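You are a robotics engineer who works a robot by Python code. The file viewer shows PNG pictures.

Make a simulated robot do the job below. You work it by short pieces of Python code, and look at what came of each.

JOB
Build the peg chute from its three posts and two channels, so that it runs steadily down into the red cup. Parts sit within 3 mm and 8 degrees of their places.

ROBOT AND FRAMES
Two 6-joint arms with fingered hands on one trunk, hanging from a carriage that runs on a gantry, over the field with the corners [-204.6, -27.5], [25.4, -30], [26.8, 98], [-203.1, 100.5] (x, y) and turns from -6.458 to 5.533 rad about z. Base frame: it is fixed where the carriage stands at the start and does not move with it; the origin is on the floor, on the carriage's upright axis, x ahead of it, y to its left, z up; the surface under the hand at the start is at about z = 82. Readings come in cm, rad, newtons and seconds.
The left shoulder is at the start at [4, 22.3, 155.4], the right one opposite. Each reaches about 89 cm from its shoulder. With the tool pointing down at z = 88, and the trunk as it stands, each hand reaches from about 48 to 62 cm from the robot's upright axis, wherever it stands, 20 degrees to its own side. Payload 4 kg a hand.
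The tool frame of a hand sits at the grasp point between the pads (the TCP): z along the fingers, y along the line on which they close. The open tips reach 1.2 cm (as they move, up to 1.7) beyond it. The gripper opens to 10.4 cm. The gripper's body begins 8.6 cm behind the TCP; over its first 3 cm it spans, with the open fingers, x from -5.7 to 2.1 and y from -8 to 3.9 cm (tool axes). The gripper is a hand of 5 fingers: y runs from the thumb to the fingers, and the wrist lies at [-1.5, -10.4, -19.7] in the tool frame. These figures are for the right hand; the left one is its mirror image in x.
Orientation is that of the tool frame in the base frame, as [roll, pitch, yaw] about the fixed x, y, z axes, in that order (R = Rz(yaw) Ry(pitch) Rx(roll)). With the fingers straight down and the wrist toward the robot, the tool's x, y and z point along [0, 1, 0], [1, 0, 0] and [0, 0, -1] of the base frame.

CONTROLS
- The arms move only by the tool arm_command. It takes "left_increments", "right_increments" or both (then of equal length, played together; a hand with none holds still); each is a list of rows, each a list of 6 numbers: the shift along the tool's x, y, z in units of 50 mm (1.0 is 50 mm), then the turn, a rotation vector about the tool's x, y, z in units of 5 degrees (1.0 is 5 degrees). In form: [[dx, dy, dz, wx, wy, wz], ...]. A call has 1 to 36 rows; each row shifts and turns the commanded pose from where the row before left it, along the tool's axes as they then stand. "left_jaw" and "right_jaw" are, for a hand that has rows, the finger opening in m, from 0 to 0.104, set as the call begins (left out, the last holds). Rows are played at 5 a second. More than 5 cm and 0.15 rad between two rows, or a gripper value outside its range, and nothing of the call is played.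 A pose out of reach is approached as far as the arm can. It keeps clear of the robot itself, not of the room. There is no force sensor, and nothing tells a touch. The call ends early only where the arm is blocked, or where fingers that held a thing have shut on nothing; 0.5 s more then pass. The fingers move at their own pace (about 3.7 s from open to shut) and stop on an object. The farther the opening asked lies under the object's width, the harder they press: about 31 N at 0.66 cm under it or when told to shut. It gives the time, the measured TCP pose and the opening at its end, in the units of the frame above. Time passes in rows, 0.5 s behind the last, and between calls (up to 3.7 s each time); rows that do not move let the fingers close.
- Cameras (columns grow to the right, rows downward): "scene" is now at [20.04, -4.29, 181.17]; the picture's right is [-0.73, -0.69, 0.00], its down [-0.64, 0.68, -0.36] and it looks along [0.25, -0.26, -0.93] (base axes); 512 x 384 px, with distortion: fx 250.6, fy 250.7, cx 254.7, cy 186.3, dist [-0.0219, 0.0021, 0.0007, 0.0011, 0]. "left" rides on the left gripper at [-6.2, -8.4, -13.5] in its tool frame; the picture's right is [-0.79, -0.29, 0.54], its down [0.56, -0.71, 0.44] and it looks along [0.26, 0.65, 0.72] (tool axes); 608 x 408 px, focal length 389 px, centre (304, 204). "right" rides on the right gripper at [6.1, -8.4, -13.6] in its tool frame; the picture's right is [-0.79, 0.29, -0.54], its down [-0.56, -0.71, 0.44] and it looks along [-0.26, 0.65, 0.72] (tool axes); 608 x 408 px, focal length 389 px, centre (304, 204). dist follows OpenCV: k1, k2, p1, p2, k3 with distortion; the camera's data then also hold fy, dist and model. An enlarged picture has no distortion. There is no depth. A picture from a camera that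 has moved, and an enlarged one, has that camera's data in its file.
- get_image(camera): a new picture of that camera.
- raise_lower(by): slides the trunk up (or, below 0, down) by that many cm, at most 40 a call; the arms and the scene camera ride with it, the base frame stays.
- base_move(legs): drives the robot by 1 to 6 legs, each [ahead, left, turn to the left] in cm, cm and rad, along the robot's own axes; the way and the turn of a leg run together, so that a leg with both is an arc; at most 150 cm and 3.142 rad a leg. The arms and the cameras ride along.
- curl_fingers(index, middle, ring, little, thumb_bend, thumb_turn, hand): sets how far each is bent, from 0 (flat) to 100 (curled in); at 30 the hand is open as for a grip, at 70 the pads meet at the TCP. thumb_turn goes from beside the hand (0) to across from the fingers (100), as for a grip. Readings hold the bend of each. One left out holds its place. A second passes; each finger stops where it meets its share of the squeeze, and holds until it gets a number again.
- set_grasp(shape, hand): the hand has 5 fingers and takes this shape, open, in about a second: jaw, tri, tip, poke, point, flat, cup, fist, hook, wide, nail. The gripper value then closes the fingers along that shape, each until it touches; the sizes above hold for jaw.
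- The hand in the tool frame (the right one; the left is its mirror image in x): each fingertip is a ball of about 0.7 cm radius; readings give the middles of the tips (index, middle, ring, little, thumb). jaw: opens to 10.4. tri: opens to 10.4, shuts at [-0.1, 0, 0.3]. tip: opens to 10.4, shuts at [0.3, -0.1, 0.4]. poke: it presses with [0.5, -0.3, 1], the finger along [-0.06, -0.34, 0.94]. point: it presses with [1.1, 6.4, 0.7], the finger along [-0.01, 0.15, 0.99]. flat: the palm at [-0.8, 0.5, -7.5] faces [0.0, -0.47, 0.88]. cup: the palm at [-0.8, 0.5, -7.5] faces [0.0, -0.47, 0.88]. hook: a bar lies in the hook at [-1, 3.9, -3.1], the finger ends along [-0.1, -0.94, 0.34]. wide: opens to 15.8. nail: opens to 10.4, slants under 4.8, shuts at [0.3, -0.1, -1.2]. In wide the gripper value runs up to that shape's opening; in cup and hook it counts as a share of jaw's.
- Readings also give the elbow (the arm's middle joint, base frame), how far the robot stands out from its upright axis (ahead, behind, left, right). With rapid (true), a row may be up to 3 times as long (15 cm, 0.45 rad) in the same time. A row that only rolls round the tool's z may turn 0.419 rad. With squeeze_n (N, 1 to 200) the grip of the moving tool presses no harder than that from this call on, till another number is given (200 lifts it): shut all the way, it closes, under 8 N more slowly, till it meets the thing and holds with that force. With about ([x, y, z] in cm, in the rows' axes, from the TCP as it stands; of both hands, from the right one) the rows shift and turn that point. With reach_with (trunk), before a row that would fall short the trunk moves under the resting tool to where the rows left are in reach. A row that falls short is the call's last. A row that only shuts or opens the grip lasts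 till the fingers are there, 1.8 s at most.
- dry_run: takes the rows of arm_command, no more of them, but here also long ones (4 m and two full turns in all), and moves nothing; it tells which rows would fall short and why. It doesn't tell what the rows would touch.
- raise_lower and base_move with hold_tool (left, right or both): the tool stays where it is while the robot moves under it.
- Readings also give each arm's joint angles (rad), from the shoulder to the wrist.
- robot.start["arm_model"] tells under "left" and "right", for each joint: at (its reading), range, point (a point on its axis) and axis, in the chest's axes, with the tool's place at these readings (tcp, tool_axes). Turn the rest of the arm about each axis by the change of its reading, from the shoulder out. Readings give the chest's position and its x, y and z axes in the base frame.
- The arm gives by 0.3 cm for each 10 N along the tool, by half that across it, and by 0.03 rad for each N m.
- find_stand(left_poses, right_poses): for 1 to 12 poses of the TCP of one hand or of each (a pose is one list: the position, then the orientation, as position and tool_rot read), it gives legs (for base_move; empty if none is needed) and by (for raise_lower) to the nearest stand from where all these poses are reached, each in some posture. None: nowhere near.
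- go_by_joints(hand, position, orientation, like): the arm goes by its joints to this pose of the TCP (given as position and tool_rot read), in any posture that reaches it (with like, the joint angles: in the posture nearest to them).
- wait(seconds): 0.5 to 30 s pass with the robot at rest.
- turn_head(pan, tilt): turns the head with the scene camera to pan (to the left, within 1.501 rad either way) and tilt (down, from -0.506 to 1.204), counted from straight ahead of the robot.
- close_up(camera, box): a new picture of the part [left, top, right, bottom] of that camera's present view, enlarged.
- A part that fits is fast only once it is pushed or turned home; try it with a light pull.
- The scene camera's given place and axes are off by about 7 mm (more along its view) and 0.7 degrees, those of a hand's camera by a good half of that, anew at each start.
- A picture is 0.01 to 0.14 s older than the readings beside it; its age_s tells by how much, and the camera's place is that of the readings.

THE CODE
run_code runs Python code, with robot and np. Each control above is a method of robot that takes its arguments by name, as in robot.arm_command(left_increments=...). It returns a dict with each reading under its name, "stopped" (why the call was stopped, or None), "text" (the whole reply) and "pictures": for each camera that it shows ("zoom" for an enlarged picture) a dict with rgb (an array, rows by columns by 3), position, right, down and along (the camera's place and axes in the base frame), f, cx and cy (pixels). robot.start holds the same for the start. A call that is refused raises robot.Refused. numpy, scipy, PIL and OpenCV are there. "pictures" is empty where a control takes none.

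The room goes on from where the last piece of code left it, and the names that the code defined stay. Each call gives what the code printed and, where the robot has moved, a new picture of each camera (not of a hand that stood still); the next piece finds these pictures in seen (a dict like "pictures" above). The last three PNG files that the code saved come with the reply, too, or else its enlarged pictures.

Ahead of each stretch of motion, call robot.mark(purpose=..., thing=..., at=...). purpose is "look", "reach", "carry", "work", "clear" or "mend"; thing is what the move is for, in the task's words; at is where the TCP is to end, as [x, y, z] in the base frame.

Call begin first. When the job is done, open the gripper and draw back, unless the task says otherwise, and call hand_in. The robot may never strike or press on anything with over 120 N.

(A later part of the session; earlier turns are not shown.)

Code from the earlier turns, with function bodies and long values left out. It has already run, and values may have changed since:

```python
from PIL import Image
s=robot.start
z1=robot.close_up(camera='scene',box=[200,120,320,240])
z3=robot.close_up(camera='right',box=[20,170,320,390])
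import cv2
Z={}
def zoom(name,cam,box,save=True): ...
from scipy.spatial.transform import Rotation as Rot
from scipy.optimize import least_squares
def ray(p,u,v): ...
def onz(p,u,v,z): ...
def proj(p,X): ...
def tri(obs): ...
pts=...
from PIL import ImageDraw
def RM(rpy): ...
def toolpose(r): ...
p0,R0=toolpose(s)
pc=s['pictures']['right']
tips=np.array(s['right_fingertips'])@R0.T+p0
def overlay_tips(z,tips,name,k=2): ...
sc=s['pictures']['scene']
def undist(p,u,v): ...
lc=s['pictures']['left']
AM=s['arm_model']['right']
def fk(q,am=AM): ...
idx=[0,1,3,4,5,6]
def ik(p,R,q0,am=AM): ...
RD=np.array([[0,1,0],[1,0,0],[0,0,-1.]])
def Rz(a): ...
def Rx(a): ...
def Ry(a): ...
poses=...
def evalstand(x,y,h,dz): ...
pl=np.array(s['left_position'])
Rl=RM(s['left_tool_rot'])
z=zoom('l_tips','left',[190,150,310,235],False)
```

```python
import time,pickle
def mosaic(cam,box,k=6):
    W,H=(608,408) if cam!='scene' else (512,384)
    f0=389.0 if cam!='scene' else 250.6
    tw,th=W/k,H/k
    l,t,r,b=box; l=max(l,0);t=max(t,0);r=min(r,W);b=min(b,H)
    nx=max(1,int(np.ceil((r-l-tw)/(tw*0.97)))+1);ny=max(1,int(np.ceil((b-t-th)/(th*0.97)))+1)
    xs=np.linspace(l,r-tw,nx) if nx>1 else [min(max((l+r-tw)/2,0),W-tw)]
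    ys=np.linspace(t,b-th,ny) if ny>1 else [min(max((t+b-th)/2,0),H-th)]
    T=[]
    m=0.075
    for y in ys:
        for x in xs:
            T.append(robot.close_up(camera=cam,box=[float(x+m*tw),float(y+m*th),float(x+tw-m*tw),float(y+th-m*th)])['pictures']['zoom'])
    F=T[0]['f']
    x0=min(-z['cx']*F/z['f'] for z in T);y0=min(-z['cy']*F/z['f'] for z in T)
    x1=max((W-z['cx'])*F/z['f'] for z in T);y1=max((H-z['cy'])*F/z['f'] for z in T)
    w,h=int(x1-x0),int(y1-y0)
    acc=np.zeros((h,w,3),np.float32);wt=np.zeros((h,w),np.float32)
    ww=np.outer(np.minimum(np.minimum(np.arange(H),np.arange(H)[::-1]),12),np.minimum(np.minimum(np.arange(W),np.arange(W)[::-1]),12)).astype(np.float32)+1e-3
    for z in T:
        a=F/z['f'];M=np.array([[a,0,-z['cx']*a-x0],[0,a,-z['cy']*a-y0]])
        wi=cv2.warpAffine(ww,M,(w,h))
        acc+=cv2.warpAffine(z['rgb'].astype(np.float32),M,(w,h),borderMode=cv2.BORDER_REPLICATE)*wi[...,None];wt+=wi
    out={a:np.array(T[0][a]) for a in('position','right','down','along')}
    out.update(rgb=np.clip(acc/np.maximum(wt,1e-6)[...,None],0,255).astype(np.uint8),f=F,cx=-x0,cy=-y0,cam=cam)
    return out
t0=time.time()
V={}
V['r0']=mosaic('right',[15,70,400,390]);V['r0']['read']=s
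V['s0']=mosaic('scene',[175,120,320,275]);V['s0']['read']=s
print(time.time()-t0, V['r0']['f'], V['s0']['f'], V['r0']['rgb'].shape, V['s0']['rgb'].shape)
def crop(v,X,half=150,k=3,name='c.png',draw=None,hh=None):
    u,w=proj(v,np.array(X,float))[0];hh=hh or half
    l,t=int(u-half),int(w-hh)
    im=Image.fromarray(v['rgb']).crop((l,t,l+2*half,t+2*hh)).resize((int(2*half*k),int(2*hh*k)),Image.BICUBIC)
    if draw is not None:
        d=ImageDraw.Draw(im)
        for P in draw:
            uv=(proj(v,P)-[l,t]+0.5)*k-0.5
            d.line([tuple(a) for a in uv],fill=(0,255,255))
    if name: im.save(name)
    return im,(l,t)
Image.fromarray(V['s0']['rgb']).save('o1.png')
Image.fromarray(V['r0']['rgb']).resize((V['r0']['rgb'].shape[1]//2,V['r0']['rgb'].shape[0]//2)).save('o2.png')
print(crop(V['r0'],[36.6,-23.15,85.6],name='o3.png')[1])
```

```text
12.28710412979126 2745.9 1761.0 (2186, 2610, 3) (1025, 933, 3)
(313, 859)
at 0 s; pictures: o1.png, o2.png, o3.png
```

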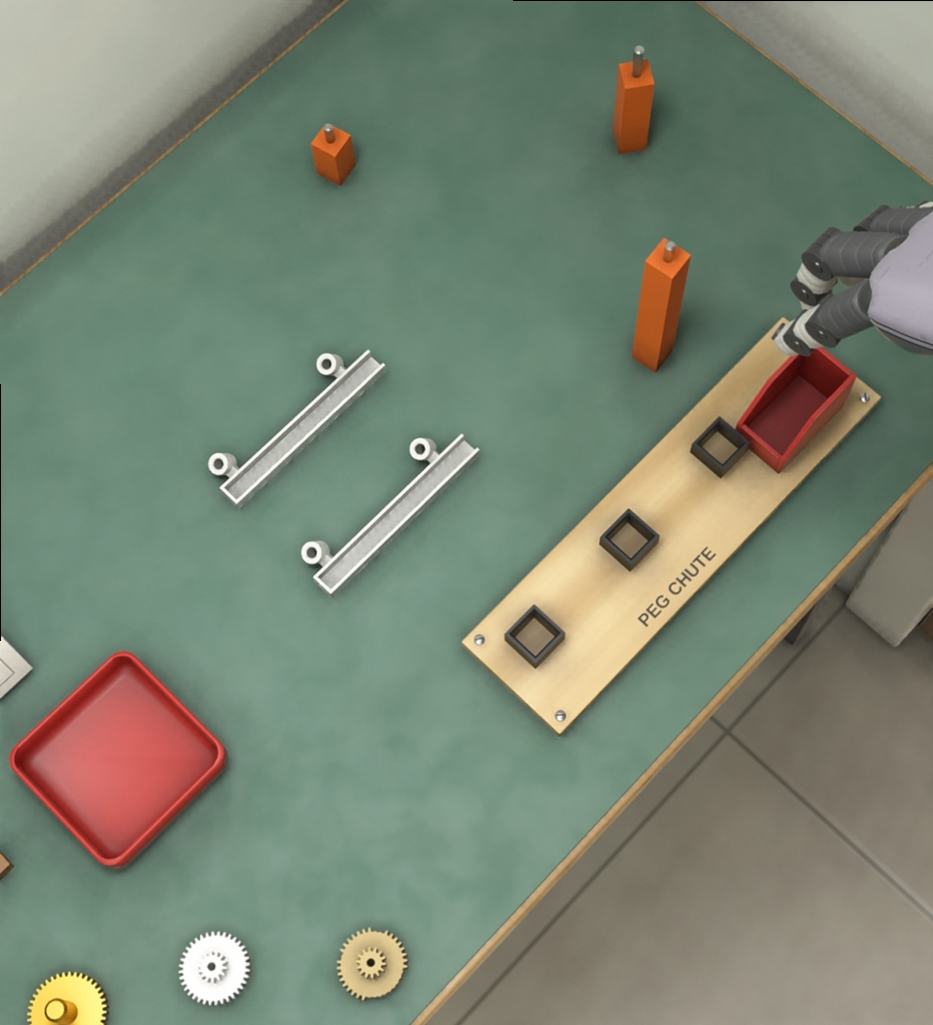

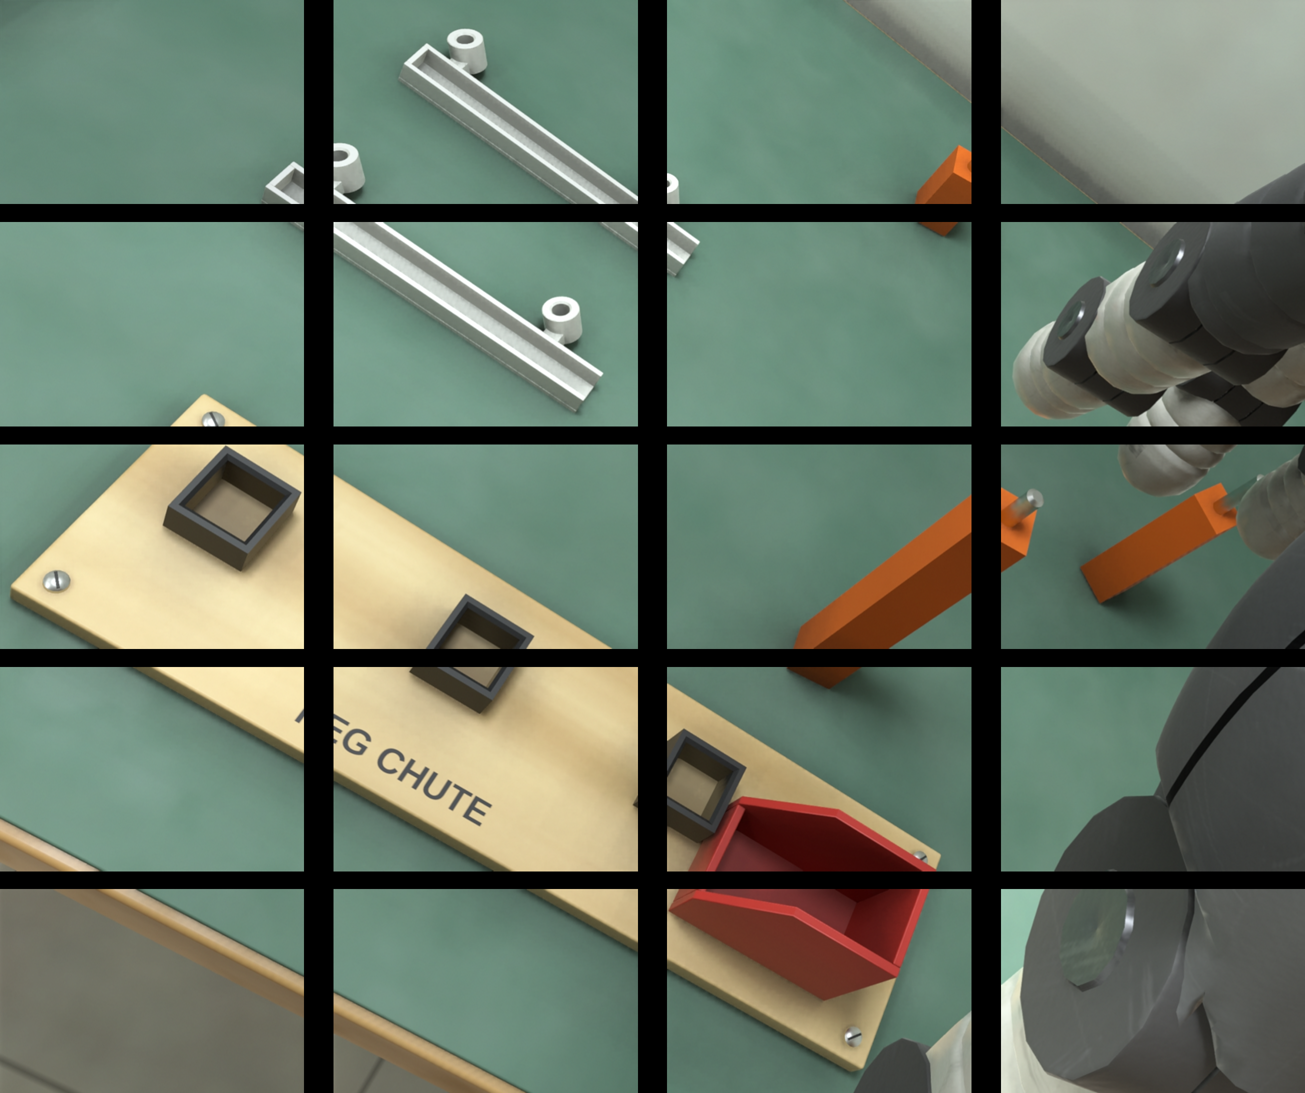

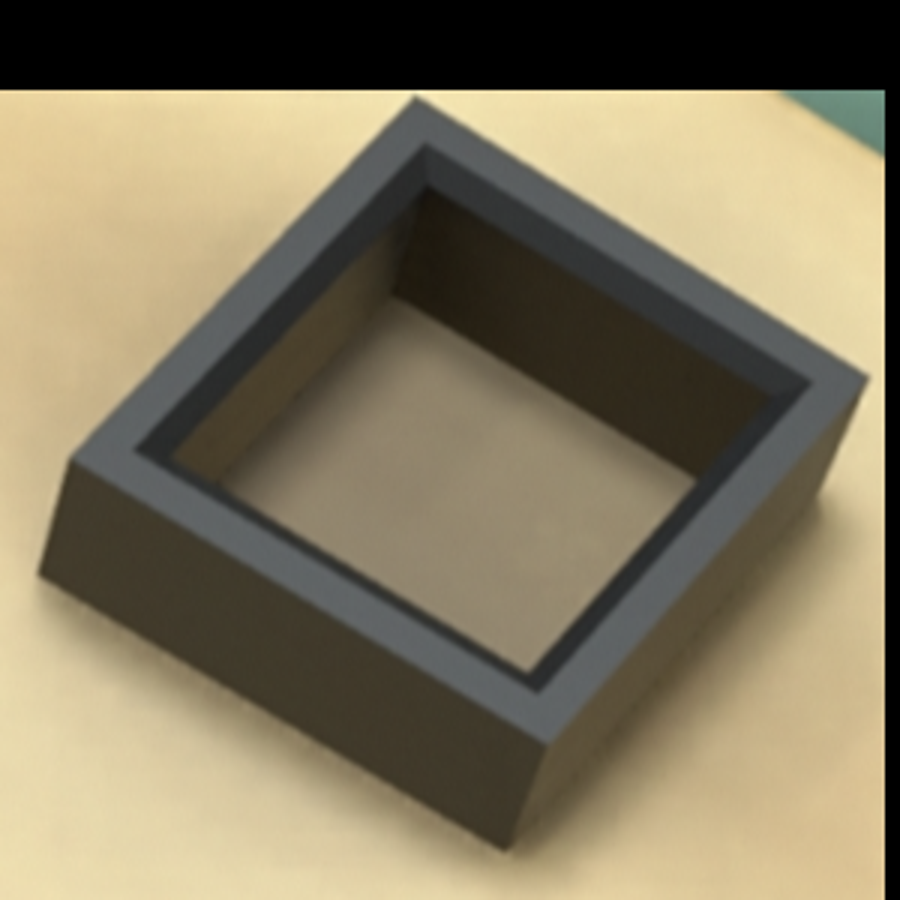

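```python
def mosaic(cam,box,k=6):
    W,H=(608,408) if cam!='scene' else (512,384)
    tw,th=W/k,H/k
    l,t,r,b=box; l=max(l,0);t=max(t,0);r=min(r,W);b=min(b,H)
    nx=max(1,int(np.ceil((r-l-tw)/(tw*0.95)))+1);ny=max(1,int(np.ceil((b-t-th)/(th*0.95)))+1)
    xs=np.linspace(l,r-tw,nx) if nx>1 else [min(max((l+r-tw)/2,0),W-tw)]
    ys=np.linspace(t,b-th,ny) if ny>1 else [min(max((t+b-th)/2,0),H-th)]
    T=[robot.close_up(camera=cam,box=[float(x),float(y),float(min(x+tw,W)),float(min(y+th,H))])['pictures']['zoom'] for y in ys for x in xs]
    F=T[0]['f']
    x0=min(-z['cx']*F/z['f'] for z in T);y0=min(-z['cy']*F/z['f'] for z in T)
    x1=max((W-z['cx'])*F/z['f'] for z in T);y1=max((H-z['cy'])*F/z['f'] for z in T)
    w,h=int(x1-x0),int(y1-y0)
    acc=np.zeros((h,w,3),np.float32);wt=np.zeros((h,w),np.float32)
    ww=np.outer(np.minimum(np.minimum(np.arange(H),np.arange(H)[::-1]),12),np.minimum(np.minimum(np.arange(W),np.arange(W)[::-1]),12)).astype(np.float32)+1e-3
    for z in T:
        a=F/z['f'];M=np.array([[a,0,-z['cx']*a-x0],[0,a,-z['cy']*a-y0]])
        wi=cv2.warpAffine(ww,M,(w,h))
        acc+=cv2.warpAffine(z['rgb'].astype(np.float32),M,(w,h),borderMode=cv2.BORDER_REPLICATE)*wi[...,None];wt+=wi
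    out={a:np.array(T[0][a]) for a in('position','right','down','along')}
    out.update(rgb=np.clip(acc/np.maximum(wt,1e-6)[...,None],0,255).astype(np.uint8),f=F,cx=-x0,cy=-y0,cam=cam)
    out['given']={a:np.array(T[0][a]) for a in('position','right','down','along')}
    return out
V['r0']=mosaic('right',[15,70,400,390]);V['r0']['read']=s
V['s0']=mosaic('scene',[175,120,320,275]);V['s0']['read']=s
print(V['r0']['f'],V['s0']['f'])
def show(r):
    for k in('stopped','clock','right_position','right_tool_rot','right_gripper_width','right_bend','right_fingertips','right_joint angles','right_elbow','left_position','chest position'): print(k,r.get(k))
robot.mark(purpose='reach',thing='tall post',at=[44.2,-41.5,94.5])
r=robot.base_move(legs=[[10,0,0]],hold_tool='left');print(r['text'])
```

```text
2334.0 1495.4
clock: 2.7
left_position: [59.21, 42.46, 107.34]
left_tool_rot: [3.14, -0.001, 1.572]
left_gripper_width: 10.36
left_shape: jaw
left_bend: [30.0, 30.0, 30.0, 30.0, 30.0, 98.0]
left_fingertips: [[-1.17, 5.87, 0.36], [1.07, 5.93, 0.39], [3.07, 5.9, -0.01], [5.48, 5.51, -1.77], [0.0, -5.92, 0.11]]
left_joint angles: [0.014, 0.487, 0.0, 1.716, 0.445, -1.068, 0.077]
left_elbow: [17.44, 38.39, 124.81]
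right_position: [37.0, -35.87, 112.03]
right_tool_rot: [-3.141, 0.0, 1.57]
right_gripper_width: 10.36
right_shape: jaw
right_bend: [30.0, 30.0, 30.0, 30.0, 30.0, 98.0]
right_fingertips: [[1.09, 5.85, 0.29], [-1.04, 5.88, 0.44], [-3.12, 5.9, 0.0], [-5.49, 5.56, -1.86], [-0.09, -5.85, 0.13]]
right_joint angles: [-0.948, 0.929, 0.0, 2.374, -0.024, -0.789, 0.946]
right_elbow: [-1.02, -50.16, 141.02]
trunk travel left (down, up): [-72.7, 7.3]
robot x, y, heading: [9.72, 0.15, 0.0]
stands out: [56.8, 18.7, 48.7, 58.0]
chest position: [9.97, -0.03, 155.48]
chest axes: [[1.0, 0.0, -0.0001], [0.0, 1.0, 0.0], [0.0001, 0.0, 1.0]]
head pan, tilt: [-0.815, 1.201]
at 3 s; pictures: scene, right, 066_zoom.png, 067_zoom.png, 068_zoom.png
```

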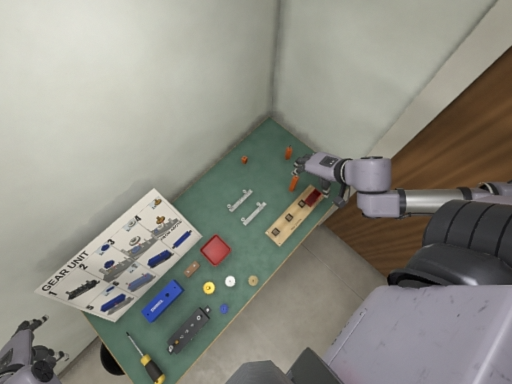

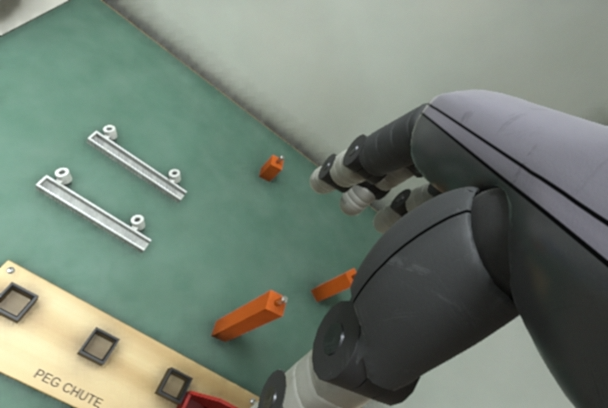

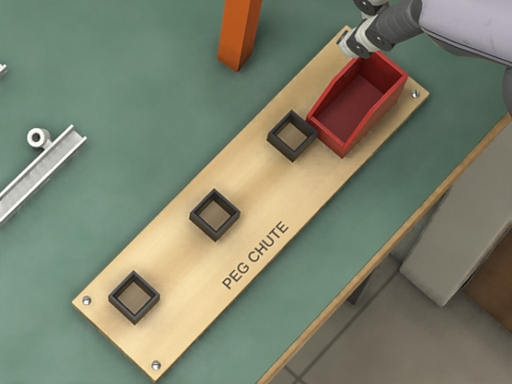

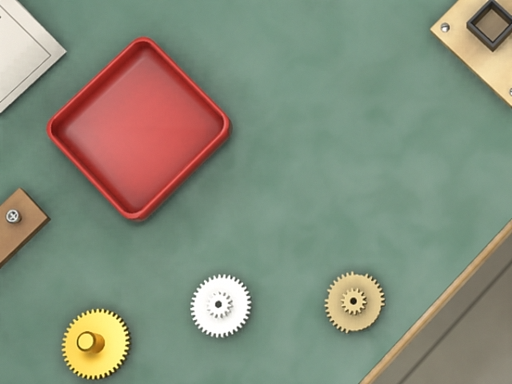

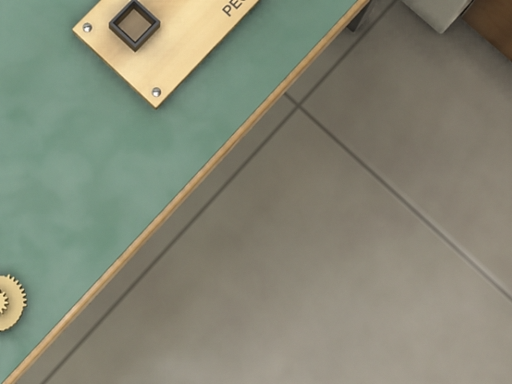

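```python
def blank():
    for n in('b1','b2','b3'): pass
def small(v,name,w=1200):
    im=Image.fromarray(v['rgb']);k=min(1,w/im.size[0]);im.resize((int(im.size[0]*k),int(im.size[1]*k)),Image.LANCZOS).save(name)
def camintool(v):
    p,R=toolpose(v['read']);g=v['given']
    return R.T@(g['position']-p),R.T@np.array([g['right'],g['down'],g['along']]).T
V['r1']=mosaic('right',[0,110,385,408]);V['r1']['read']=r
V['s1']=mosaic('scene',[185,135,345,310]);V['s1']['read']=r
print(camintool(V['r1']),V['r1']['position'],V['s1']['position'])
r=robot.raise_lower(by=-9,hold_tool='left');show(r)
V['r2']=mosaic('right',[0,50,385,408]);V['r2']['read']=r
V['s2']=mosaic('scene',[180,120,345,300]);V['s2']['read']=r
print(camintool(V['r2']),V['r2']['position'],V['s2']['position'])
small(V['r2'],'o1.png')
```

```text
(array([  6.173,  -8.343, -13.705]), array([[-0.789, -0.559, -0.255],
       [ 0.291, -0.706,  0.646],
       [-0.541,  0.436,  0.719]])) [ 28.67 -29.69 125.74] [ 29.99  -4.28 181.17]
stopped None
clock 4.6
right_position [37.09, -35.82, 103.18]
right_tool_rot [-3.141, 0.0, 1.572]
right_gripper_width 10.36
right_bend [30.0, 30.0, 30.0, 30.0, 30.0, 98.0]
right_fingertips [[1.09, 5.85, 0.29], [-1.04, 5.88, 0.44], [-3.12, 5.9, 0.0], [-5.49, 5.56, -1.86], [-0.09, -5.85, 0.13]]
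right_joint angles [-0.949, 0.932, 0.0, 2.374, -0.026, -0.789, 0.949]
right_elbow [-0.84, -49.78, 132.13]
left_position [59.22, 42.46, 107.4]
chest position [10.03, 0.14, 146.35]
(array([  6.11 ,  -8.381, -13.645]), array([[-0.789, -0.559, -0.256],
       [ 0.289, -0.705,  0.647],
       [-0.542,  0.436,  0.718]])) [ 28.71 -29.72 116.83] [ 30.01  -4.29 172.16]
at 5 s; pictures: scene, right, o1.png
```

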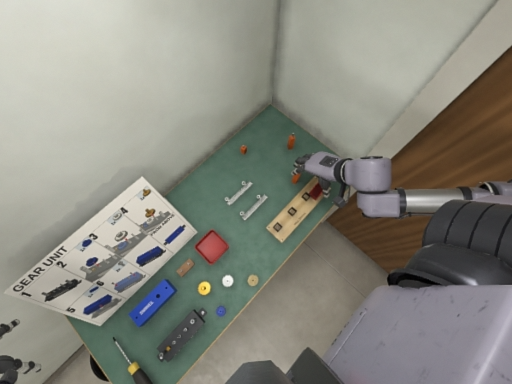

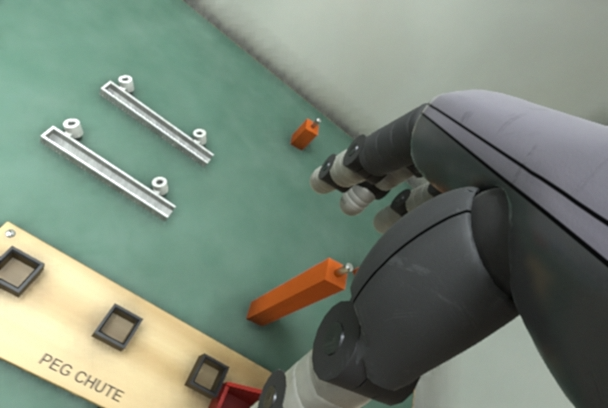

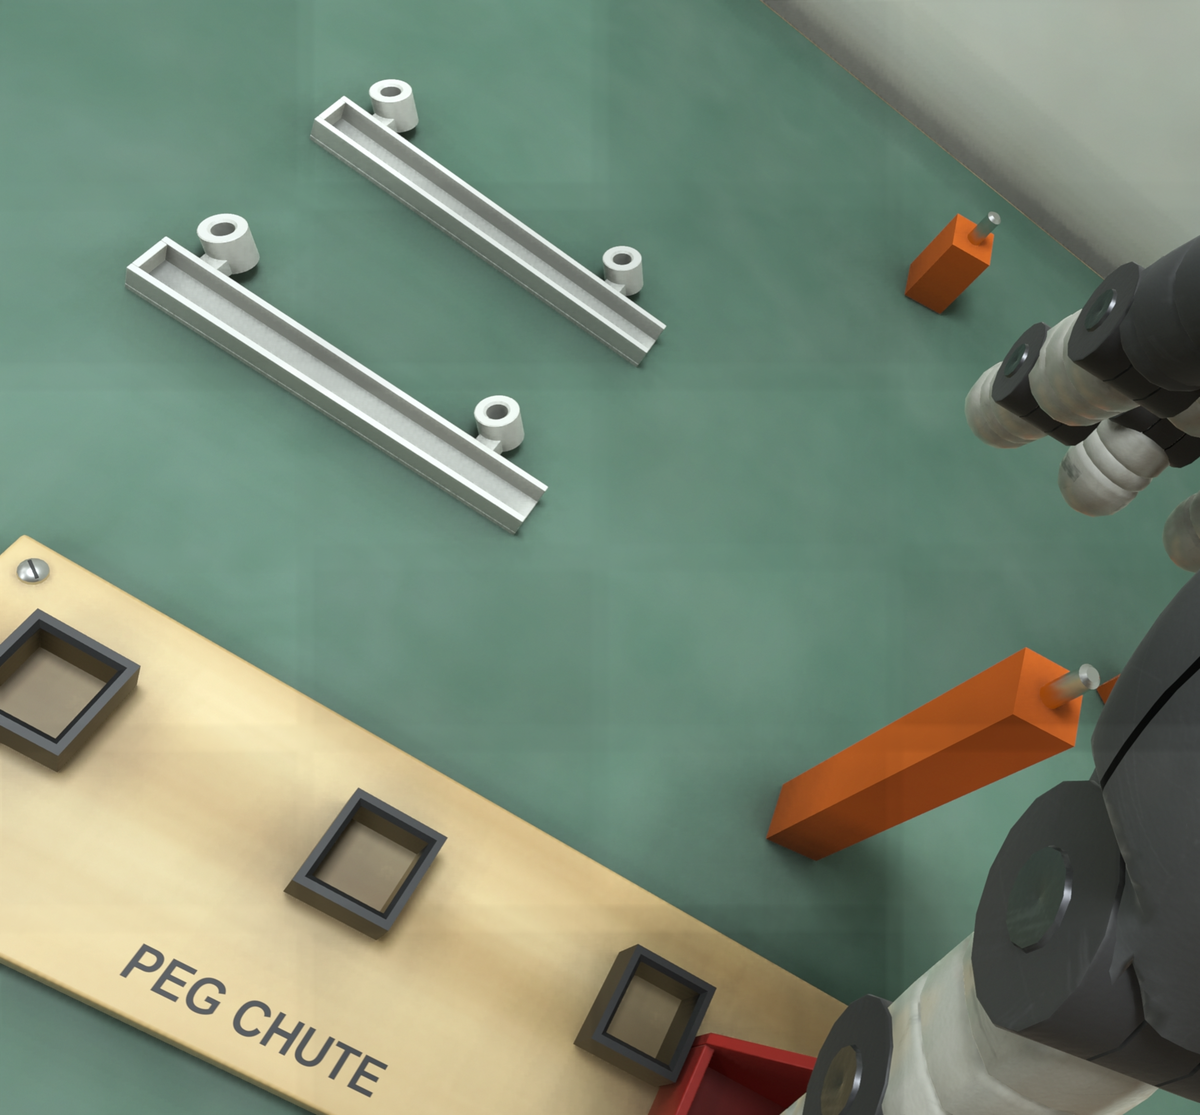

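```python
from scipy.ndimage import map_coordinates,gaussian_filter1d
def RV(v): return Rot.from_rotvec(np.array(v,float)).as_matrix()
P=dict(zt=83.4,bx=36.55,by=-30.9,byaw=0.,d=7.8,bt=1.2,bx0=-4.7,bx1=3.0,by0=-17.,by1=10.6,so=1.21,si=1.0,sh=1.2,
 w=0.87,h1=12.4,h2=7.5,h3=3.8,pr=0.23,q1=1.4,q2=2.7,q3=1.4,
 cl=6.03,cw=0.7,ch=0.9,ct=0.17,ex=1.68,e1=5.1,e2=-3.62,ez=0.5,ea=0.43,er=0.55,eh=1.2,hr=0.26)
# object poses: position + rotation vector (posts: centre of the foot; channels: centre of the rim)
def setobj(P,n,p,rv):
    for a,b in zip(('x','y','z','a','b','c'),list(p)+list(rv)): P[n+'.'+a]=float(b)
def getobj(P,n):
    p=np.array([P[n+'.x'],P[n+'.y'],P[n+'.z']]);R=RV([P[n+'.a'],P[n+'.b'],0])@RV([0,0,P[n+'.c']])
    return p,R
def objpose(P,n):
    p,R=getobj(P,n);return p+[0,0,P['zt']],R
setobj(P,'p1',[43.8,-41.25,0],[0,0,np.radians(8)]);setobj(P,'p2',[54.9,-51.55,0],[0,0,np.radians(-41)]);setobj(P,'p3',[66.6,-37.1,0],[0,0,np.radians(10)])
setobj(P,'cA',[47.6,-23.3,1.1],[0,0,0]);setobj(P,'cB',[55.45,-23.35,1.1],[0,0,0])
def campose(P,vn):
    v=V[vn];g=v['given'];Rg=np.array([g['right'],g['down'],g['along']]).T
    u,_,w=np.linalg.svd(Rg);Rg=u@w
    m='m'+v['cam'][0]
    t=np.array([P[m+'.'+a] for a in'xyz'])+[P[vn+'.'+a] for a in'xyz'];rv=np.array([P[m+'.'+a] for a in'abc'])+[P[vn+'.'+a] for a in'abc']
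    return g['position']+Rg@t,Rg@RV(rv)
def applycam(P,vn):
    p,R=campose(P,vn);V[vn].update(position=p,right=R[:,0],down=R[:,1],along=R[:,2])
def pj(v,cp,X):
    Y=(X-cp[0])@cp[1];return np.stack([v['cx']+v['f']*Y[:,0]/Y[:,2],v['cy']+v['f']*Y[:,1]/Y[:,2]],1)
for n in('mr','ms',*V): setobj(P,n,[0,0,0],[0,0,0])
def boardpose(P): return np.array([P['bx'],P['by'],P['zt']+P['bt']]),RV([0,0,P['byaw']])
def named(P):
    D={}
    p,R=boardpose(P)
    D['bd1']=p+R@[P['bx1'],P['by1'],0];D['bd2']=p+R@[P['bx0'],P['by1'],0];D['bd3']=p+R@[P['bx0'],P['by0'],0]
    for i,y in((1,1),(2,0),(3,-1)):
        for a,sx in(('m',-1),('p',1)):
            for b,sy in(('m',-1),('p',1)):
                D[f'S{i}t{a}{b}']=p+R@[sx*P['so'],y*P['d']+sy*P['so'],P['sh']];D[f'S{i}b{a}{b}']=p+R@[sx*P['so'],y*P['d']+sy*P['so'],0]
                pp,RR=objpose(P,f'p{i}')
                D[f'P{i}t{a}{b}']=pp+RR@[sx*P['w'],sy*P['w'],P[f'h{i}']];D[f'P{i}b{a}{b}']=pp+RR@[sx*P['w'],sy*P['w'],0]
                D[f'P{i}pin']=pp+RR@[0,0,P[f'h{i}']+P[f'q{i}']]
    for c in'AB':
        pp,RR=objpose(P,'c'+c)
        for k,(sx,sy) in enumerate(((1,1),(-1,1),(1,-1),(-1,-1))):
            D[f'{c}c{k+1}']=pp+RR@[sx*P['cw'],sy*P['cl'],0];D[f'{c}b{k+1}']=pp+RR@[sx*P['cw'],sy*P['cl'],-P['ch']]
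        D[c+'1']=pp+RR@[P['ex'],P['e1'],P['ez']];D[c+'2']=pp+RR@[P['ex'],P['e2'],P['ez']]
    return D
OB=[]
ren={'p1pin':'P1pin','p1t_a':'P1tmp','p1t_b':'P1tpp','p1t_c':'P1tmm','p1b_a':'P1bmp','p1b_b':'P1bpp','p2pin':'P2pin','p2t_a':'P2tmp','p2t_b':'P2tmm','p2b_a':'P2bmp','p2b_b':'P2bmm','p3pin':'P3pin','p3t_a':'P3tmp','p3b_a':'P3bmp'}
D=named(P)
def addz(n,zn,u,v):
    vn='r0' if zn[0]=='r' else 's0';z=Z[zn];m=V[vn]
    OB.append((vn,n,(u-z['cx'])/z['f']*m['f']+m['cx'],(v-z['cy'])/z['f']*m['f']+m['cy']))
for k,o in pts.items():
    n=ren.get(k,k)
    if n in D:
        for zn,u,v in o: addz(n,zn,u,v)
for a in [('P3tpp','r_p3',311,128),('P3tmm','r_p3',360,205),('P3bmm','r_p3',289,282),('S1tpp','r_b',150,59),('S1tmp','r_b',120,90),('S1tpm','r_b',188,84),('S2tpp','r_b',276,138),('S2tpm','r_b',311,159),('S3tpp','r_b',389,208),('S3tpm','r_b',422,228),('Ab2','r_chA',53,86),('Ab4','r_chA',508,392)]: addz(*a)
k=V['r2']['rgb'].shape[1]/1200
for n,u,v in [('bd1',22,534),('S1tpp',37,608),('S1tpm',140,668),('S1tmm',55,755),('S1bmm',58,771),('S2tpp',358,788),('S2tpm',447,838),('S2tmp',296,872),('S2bmp',284,890),('S2tmm',388,923),('S2bmm',378,939),('S3tpp',637,944),('S3tpm',716,988),('S3bmp',575,1043),('P1tpp',1026,647),('P1tmp',1013,714),('P1tmm',1075,747),('P1bmp',766,838),('P1bmm',816,860),('P1pin',1089,677),('P3tpp',958,214),('P3tmp',952,243),('P3tmm',990,264),('P3bmp',906,295),('P3bmm',941,314),('P3pin',993,218),('Ac1',166,237),('Ac2',127,269),('Ac3',548,488),('Ac4',519,521),('Ab2',125,288),('Ab4',515,535),('A1',223,228),('A2',497,410),('Bc1',344,96),('Bc2',314,120),('Bc3',666,327),('Bc4',644,353),('B1',390,90),('B2',622,257)]: OB.append(('r2',n,u*k,v*k))
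def prior_res(P,views):
    r=[]
    for m,st,sr in(('mr',0.25,0.005),('ms',0.6,0.01)):
        r+=[P[m+'.'+a]/st for a in'xyz']+[P[m+'.'+a]/sr for a in'abc']
    for vn in views:
        st,sr=(0.08,0.002) if vn[0]=='r' else (0.025,0.0003)
        r+=[P[vn+'.'+a]/st for a in'xyz']+[P[vn+'.'+a]/sr for a in'abc']
    return np.array(r)
def solve(P,free,fun,**kw):
    def f(x):
        Q=dict(P);Q.update(zip(free,x));return fun(Q)
    r=least_squares(f,[P[k] for k in free],x_scale='jac',**kw);P.update(zip(free,map(float,r.x)));return r
six=lambda *ns:[n+'.'+a for n in ns for a in'xyzabc']
def fpts(Q):
    D=named(Q);cp={vn:campose(Q,vn) for vn in('r0','s0','r2')}
    return np.r_[np.concatenate([(pj(V[vn],cp[vn],D[n][None])[0]-[u,v])/1.5 for vn,n,u,v in OB]),prior_res(Q,['r0','s0','r2'])]
free=['zt','bx','by','byaw','d','bt','bx0','bx1','by0','by1','so','sh','w','h1','h2','h3','q1','q2','q3','cl','cw','ch','ex','e1','e2','ez']+[f'p{i}.{a}' for i in(1,2,3) for a in'xyc']+[f'c{i}.{a}' for i in'AB' for a in'xyzc']+six('mr','ms','r0','s0','r2')
rr=solve(P,free,fpts);print(rr.cost,len(rr.fun));print({k:round(P[k],3) for k in free})
```

```text
160.57210034141622 250
{'zt': 82.555, 'bx': 36.987, 'by': -31.381, 'byaw': -0.012, 'd': 8.021, 'bt': 0.533, 'bx0': -4.705, 'bx1': 2.956, 'by0': -17.512, 'by1': 11.022, 'so': 1.198, 'sh': 1.414, 'w': 0.893, 'h1': 12.885, 'h2': 7.669, 'h3': 3.678, 'q1': 1.456, 'q2': 2.58, 'q3': 1.429, 'cl': 6.178, 'cw': 0.752, 'ch': 0.843, 'ex': 1.754, 'e1': 5.277, 'e2': -3.644, 'ez': 0.442, 'p1.x': 44.07, 'p1.y': -41.709, 'p1.c': 0.107, 'p2.x': 55.201, 'p2.y': -52.068, 'p2.c': -0.586, 'p3.x': 67.49, 'p3.y': -37.67, 'p3.c': 0.227, 'cA.x': 48.189, 'cA.y': -23.528, 'cA.z': 0.741, 'cA.c': -0.014, 'cB.x': 56.139, 'cB.y': -23.622, 'cB.z': 0.788, 'cB.c': -0.016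, 'mr.x': 0.021, 'mr.y': 0.071, 'mr.z': 0.103, 'mr.a': -0.004, 'mr.b': -0.0, 'mr.c': -0.002, 'ms.x': -0.232, 'ms.y': 0.213, 'ms.z': -0.655, 'ms.a': 0.003, 'ms.b': 0.001, 'ms.c': 0.009, 'r0.x': 0.07, 'r0.y': -0.009, 'r0.z': 0.074, 'r0.a': -0.002, 'r0.b': 0.001, 'r0.c': -0.001, 's0.x': -0.0, 's0.y': 0.0, 's0.z': -0.001, 's0.a': 0.0, 's0.b': 0.0, 's0.c': 0.0, 'r2.x': -0.068, 'r2.y': 0.016, 'r2.z': -0.064, 'r2.a': 0.001, 'r2.b': -0.001, 'r2.c': 0.001}
at 5 s; pictures: none, as the robot has not moved
```

```python
for (vn,n,u,v),e in zip(OB,rr.fun[:2*len(OB)].reshape(-1,2)*1.5):
    if np.linalg.norm(e)>3.5: print(vn,n,e)
def seg(a,b,n,m=0.12):
    a=np.array(a,float);b=np.array(b,float);t=np.linspace(m,1-m,n)[:,None]
    return a+(b-a)*t,np.tile((b-a)/np.linalg.norm(b-a),(n,1))
def box_edges(lo,hi,c,n=6,nv=8,bottom=True):
    # c: camera in the local frame; gives (name, points, tangents, visible)
    out=[];B=[lo,hi];vis=[[c[i]<lo[i],c[i]>hi[i]] for i in range(3)]
    for ax in range(3):
        i,j=[a for a in range(3) if a!=ax]
        for si in(0,1):
            for sj in(0,1):
                a=np.zeros(3);a[i]=B[si][i];a[j]=B[sj][j];b=a.copy();a[ax]=lo[ax];b[ax]=hi[ax]
                nn=n[ax] if hasattr(n,'__len__') else n
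                X,T=seg(a,b,nn);ok=vis[i][si] or vis[j][sj]
                out.append((f'e{ax}{si}{sj}',X,T,np.full(nn,ok)))
    return out
def cyl_sides(base,ax,r,h0,h1,c,n=5):
    d=c-base;d=d-ax*(d@ax);d/=np.linalg.norm(d);sd=np.cross(ax,d);out=[]
    for sg in(-1,1):
        X,T=seg(base+sg*r*sd+ax*h0,base+sg*r*sd+ax*h1,n);out.append((f'side{sg}',X,T,np.full(n,True)))
    return out
def circ(cen,ax,r,n=16):
    u=np.array([1.,0,0]);v=np.cross(ax,u);a=np.linspace(0,2*np.pi,n,endpoint=False)[:,None]
    return cen+r*(u*np.cos(a)+v*np.sin(a)),-u*np.sin(a)+v*np.cos(a)
def local_edges(P,o,c):
    E=[]
    if o=='board':
        E+=[e for e in box_edges([P['bx0'],P['by0'],-P['bt']],[P['bx1'],P['by1'],0],c,(10,24,1)) if e[0][1]!='2' and e[0][3]=='1']
    elif o[0]=='S':
        y={'1':1,'2':0,'3':-1}[o[1]]*P['d'];so=P['so'];si=P['si']
        E+=box_edges([-so,y-so,0],[so,y+so,P['sh']],c,(6,6,3))
        E+=[('i'+e[0],)+e[1:] for e in box_edges([-si,y-si,0],[si,y+si,P['sh']],c,(5,5,1)) if e[0][1]!='2' and e[0][3]=='1']
    elif o[0]=='p':
        w=P['w'];h=P['h'+o[1]];q=P['q'+o[1]]
        E+=box_edges([-w,-w,0],[w,w,h],c,(6,6,{'1':16,'2':12,'3':8}[o[1]]))
        E+=cyl_sides(np.array([0,0,h]),np.array([0,0,1.]),P['pr'],0.3,q-0.1,c,6)
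        X,T=circ(np.array([0,0,h+q-0.08]),np.array([0,0,1.]),P['pr'],12);E.append(('pintop',X,T,(X[:,:2]@c[:2])<0))
    else:
        cw,cl,ch,ct=P['cw'],P['cl'],P['ch'],P['ct']
        E+=[e for e in box_edges([-cw,-cl,-ch],[cw,cl,0],c,(5,24,3)) if e[0] not in('e001','e000')]
        for sg in(-1,1):
            X,T=seg([sg*(cw-ct),-cl,0],[sg*(cw-ct),cl,0],20,0.05);E.append((f'in{sg}',X,T,np.full(20,True)))
        X,T=seg([-cw+ct,cl-ct,0],[cw-ct,cl-ct,0],4);E.append(('inend',X,T,np.full(4,True)))
        X,T=seg([-cw+ct,-cl,-ch+P['cf']],[cw-ct,-cl,-ch+P['cf']],4,0.25);E.append(('lip',X,T,np.full(4,True)))
        ax=np.array([0,np.sin(P['ea']),np.cos(P['ea'])])
        for k in'12':
            top=np.array([P['ex'],P['e'+k],P['ez']])
            X,T=circ(top,ax,P['er'],20);E.append(('eo'+k,X,T,((X-top)@(c-top))<0))
            X,T=circ(top-ax*P['hd'],ax,P['hr'],16);E.append(('eh'+k,X,T,np.full(16,True)))
            E+=[(e[0]+k,)+e[1:] for e in cyl_sides(top,ax,P['er'],-P['eh'],0,c,5)]
            X,T=circ(top-ax*P['eh'],ax,P['er'],20);E.append(('eb'+k,X,T,(((X-top+ax*P['eh'])@(c-top))>0)&(X[:,0]>P['ex']-0.35)))
    return E
def pose_of(P,o): return boardpose(P) if o[0] in'bS' else objpose(P,o)
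def edges(P,o,cpos):
    p,R=pose_of(P,o);E=local_edges(P,o,R.T@(cpos-p))
    return np.concatenate([e[1] for e in E])@R.T+p,np.concatenate([e[2] for e in E])@R.T,np.concatenate([e[3] for e in E]),np.concatenate([[e[0]]*len(e[1]) for e in E])
P.update(cf=0.2,hd=0.06,si=1.02)
def occl(P,o,X,cpos,others):
    hid=np.zeros(len(X),bool)
    for n in list(others)+['cup']:
        if n==o or n=='board': continue
        if n=='cup': p,R=boardpose(P);lo=np.array([-3.7,-16,0]);hi=np.array([0.2,-9.3,3.2])
        else:
            p,R=pose_of(P,n)
            if n[0]=='S':
                y={'1':1,'2':0,'3':-1}[n[1]]*P['d'];lo=np.array([-P['so'],y-P['so'],0]);hi=np.array([P['so'],y+P['so'],P['sh']])
            elif n[0]=='p': lo=np.array([-P['w'],-P['w'],0]);hi=np.array([P['w'],P['w'],P['h'+n[1]]])
            else: lo=np.array([-P['cw'],-P['cl'],-P['ch']]);hi=np.array([P['cw'],P['cl'],0])
        lo=lo-0.06;hi=hi+0.06
        a=(X-p)@R;d=R.T@(cpos-p)-a
        with np.errstate(all='ignore'):
            t1=(lo-a)/d;t2=(hi-a)/d
        tn=np.minimum(t1,t2).max(1);tf=np.maximum(t1,t2).min(1)
        hid|=(tf>np.maximum(tn,0))
    return hid
def detect(P,vn,o,win,others=(),thr=3.0,skip=()):
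    v=V[vn];cp=campose(P,vn);X,T,ok,nm=edges(P,o,cp[0])
    ok=ok&~occl(P,o,X,cp[0],others)&~np.isin(nm,list(skip))
    uv=pj(v,cp,X);t=pj(v,cp,X+0.01*T)-uv;t/=np.linalg.norm(t,axis=1)[:,None];n=np.stack([-t[:,1],t[:,0]],1)
    H,W=v['rgb'].shape[:2];ok&=(uv[:,0]>win+4)&(uv[:,0]<W-win-4)&(uv[:,1]>win+4)&(uv[:,1]<H-win-4)&(((X-cp[0])@cp[1])[:,2]>1)
    if v.get('mask') is not None:
        ui=np.clip(uv.astype(int),0,[W-1,H-1]);ok&=v['mask'][ui[:,1],ui[:,0]]==0
    I=np.where(ok)[0]
    if len(I)==0: return None
    ss=np.arange(-win-3,win+3.01,0.25);tt=np.arange(-1.5,1.6,0.75)*(1.5 if v['cam']!='scene' else 0.8)
    G=uv[I,None,None,:]+ss[None,:,None,None]*n[I,None,None,:]+tt[None,None,:,None]*t[I,None,None,:]
    pr=np.stack([map_coordinates(v['rgb'][...,c],[G[...,1],G[...,0]],order=1,output=float).mean(2) for c in range(3)],2)
    g=np.linalg.norm(gaussian_filter1d(pr,2.5,axis=1,order=1),axis=2)*4
    pk=(g>=np.roll(g,1,1))&(g>=np.roll(g,-1,1))&(np.abs(ss)<=win)&(g>thr)
    sc_=np.where(pk,np.sqrt(g)*np.exp(-0.5*(ss/(0.6*win))**2),0);j=sc_.argmax(1);good=sc_.max(1)>0
    ar=np.arange(len(I));j=np.clip(j,1,len(ss)-2);a,b,c=g[ar,j-1],g[ar,j],g[ar,j+1]
    off=ss[j]+0.25*np.clip(0.5*(a-c)/(a-2*b+c-1e-9),-1,1)
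    I=I[good]
    if len(I)==0: return None
    return dict(vn=vn,o=o,I=I,uv=uv[I]+off[good,None]*n[I],n=n[I],nm=nm[I])
def edge_res(Q,M):
    cps={};r=[]
    for m in M:
        if m['vn'] not in cps: cps[m['vn']]=campose(Q,m['vn'])
        cp=cps[m['vn']];X=edges(Q,m['o'],cp[0])[0][m['I']]
        r.append(((pj(V[m['vn']],cp,X)-m['uv'])*m['n']).sum(1))
    return r
def rob(r,c=0.6): return np.sign(r)*c*np.sqrt(np.log1p((r/c)**2))
def view_fit(vn,objs,name,X=None,half=200,k=2,M=None,hh=None):
    v=V[vn];applycam(P,vn);cp=campose(P,vn)
    if X is None: X=np.concatenate([edges(P,o,cp[0])[0] for o in objs]).mean(0)
    im,(l,t)=crop(v,X,half,k,None,hh=hh);d=ImageDraw.Draw(im)
    for o in objs:
        Xs,T,ok,_=edges(P,o,cp[0]);ok=ok&~occl(P,o,Xs,cp[0],objs)
        for u,w in (pj(v,cp,Xs[ok])-[l,t]+0.5)*k-0.5: d.ellipse([u-1,w-1,u+1,w+1],fill=(255,0,255))
    if name: im.save(name)
    return im
ALL=['board','S1','S2','S3','p1','p2','p3','cA','cB']
VO={'r0':ALL,'r1':[o for o in ALL if o!='p2'],'r2':[o for o in ALL if o!='p2'],'s0':ALL,'s1':[o for o in ALL if o!='p1'],'s2':[o for o in ALL if o!='p1']}
def track(vn,objs,wins=(20,12,6,3),others=None,extra=()):
    for win in wins:
        M=[m for m in(detect(P,vn,o,win,others or objs) for o in objs) if m]
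        rr=solve(P,six(vn)+list(extra),lambda Q:np.r_[rob(np.concatenate(edge_res(Q,M)),max(0.6,win/5)),prior_res(Q,[vn])],max_nfev=12)
    e=np.concatenate(edge_res(P,M));applycam(P,vn)
    print(vn,'n',len(e),'med',np.median(abs(e)).round(2),np.array([P[k] for k in six(vn)]))
    return M
t0=time.time()
track('r1',VO['r1']);track('s1',VO['s1'],(4,3,2));track('s2',VO['s2'],(4,3,2));print(time.time()-t0)
view_fit('r1',['cA'],'o1.png',half=400,k=1.5,hh=300);view_fit('r2',['S2'],'o2.png',half=200,k=2);view_fit('s2',ALL,'o3.png',half=400,k=1.5)
```

```text
r0 S2tpp [-1.82  -3.593]
r0 S3tpp [ 3.622 -1.348]
r2 S1tpp [2.216 3.263]
r2 S1tpm [-2.651 -4.457]
r2 S1tmm [ 6.393 -3.513]
r2 S2tmp [-2.993 11.82 ]
r2 S2tmm [0.022 8.967]
r2 S2bmm [-4.136 -3.092]
r2 Ac4 [4.501 3.263]
r2 Ab2 [ 0.094 -4.365]
r2 Ab4 [-3.271 -1.808]
r1 n 666 med 0.63 [-0.033  0.017 -0.031  0.002  0.001 -0.001]
s1 n 824 med 0.54 [ 0.019 -0.002  0.038  0.     0.    -0.   ]
s2 n 824 med 0.57 [ 0.018  0.014  0.045 -0.     0.    -0.   ]
3.346189498901367
at 5 s; pictures: o1.png, o2.png, o3.png
```

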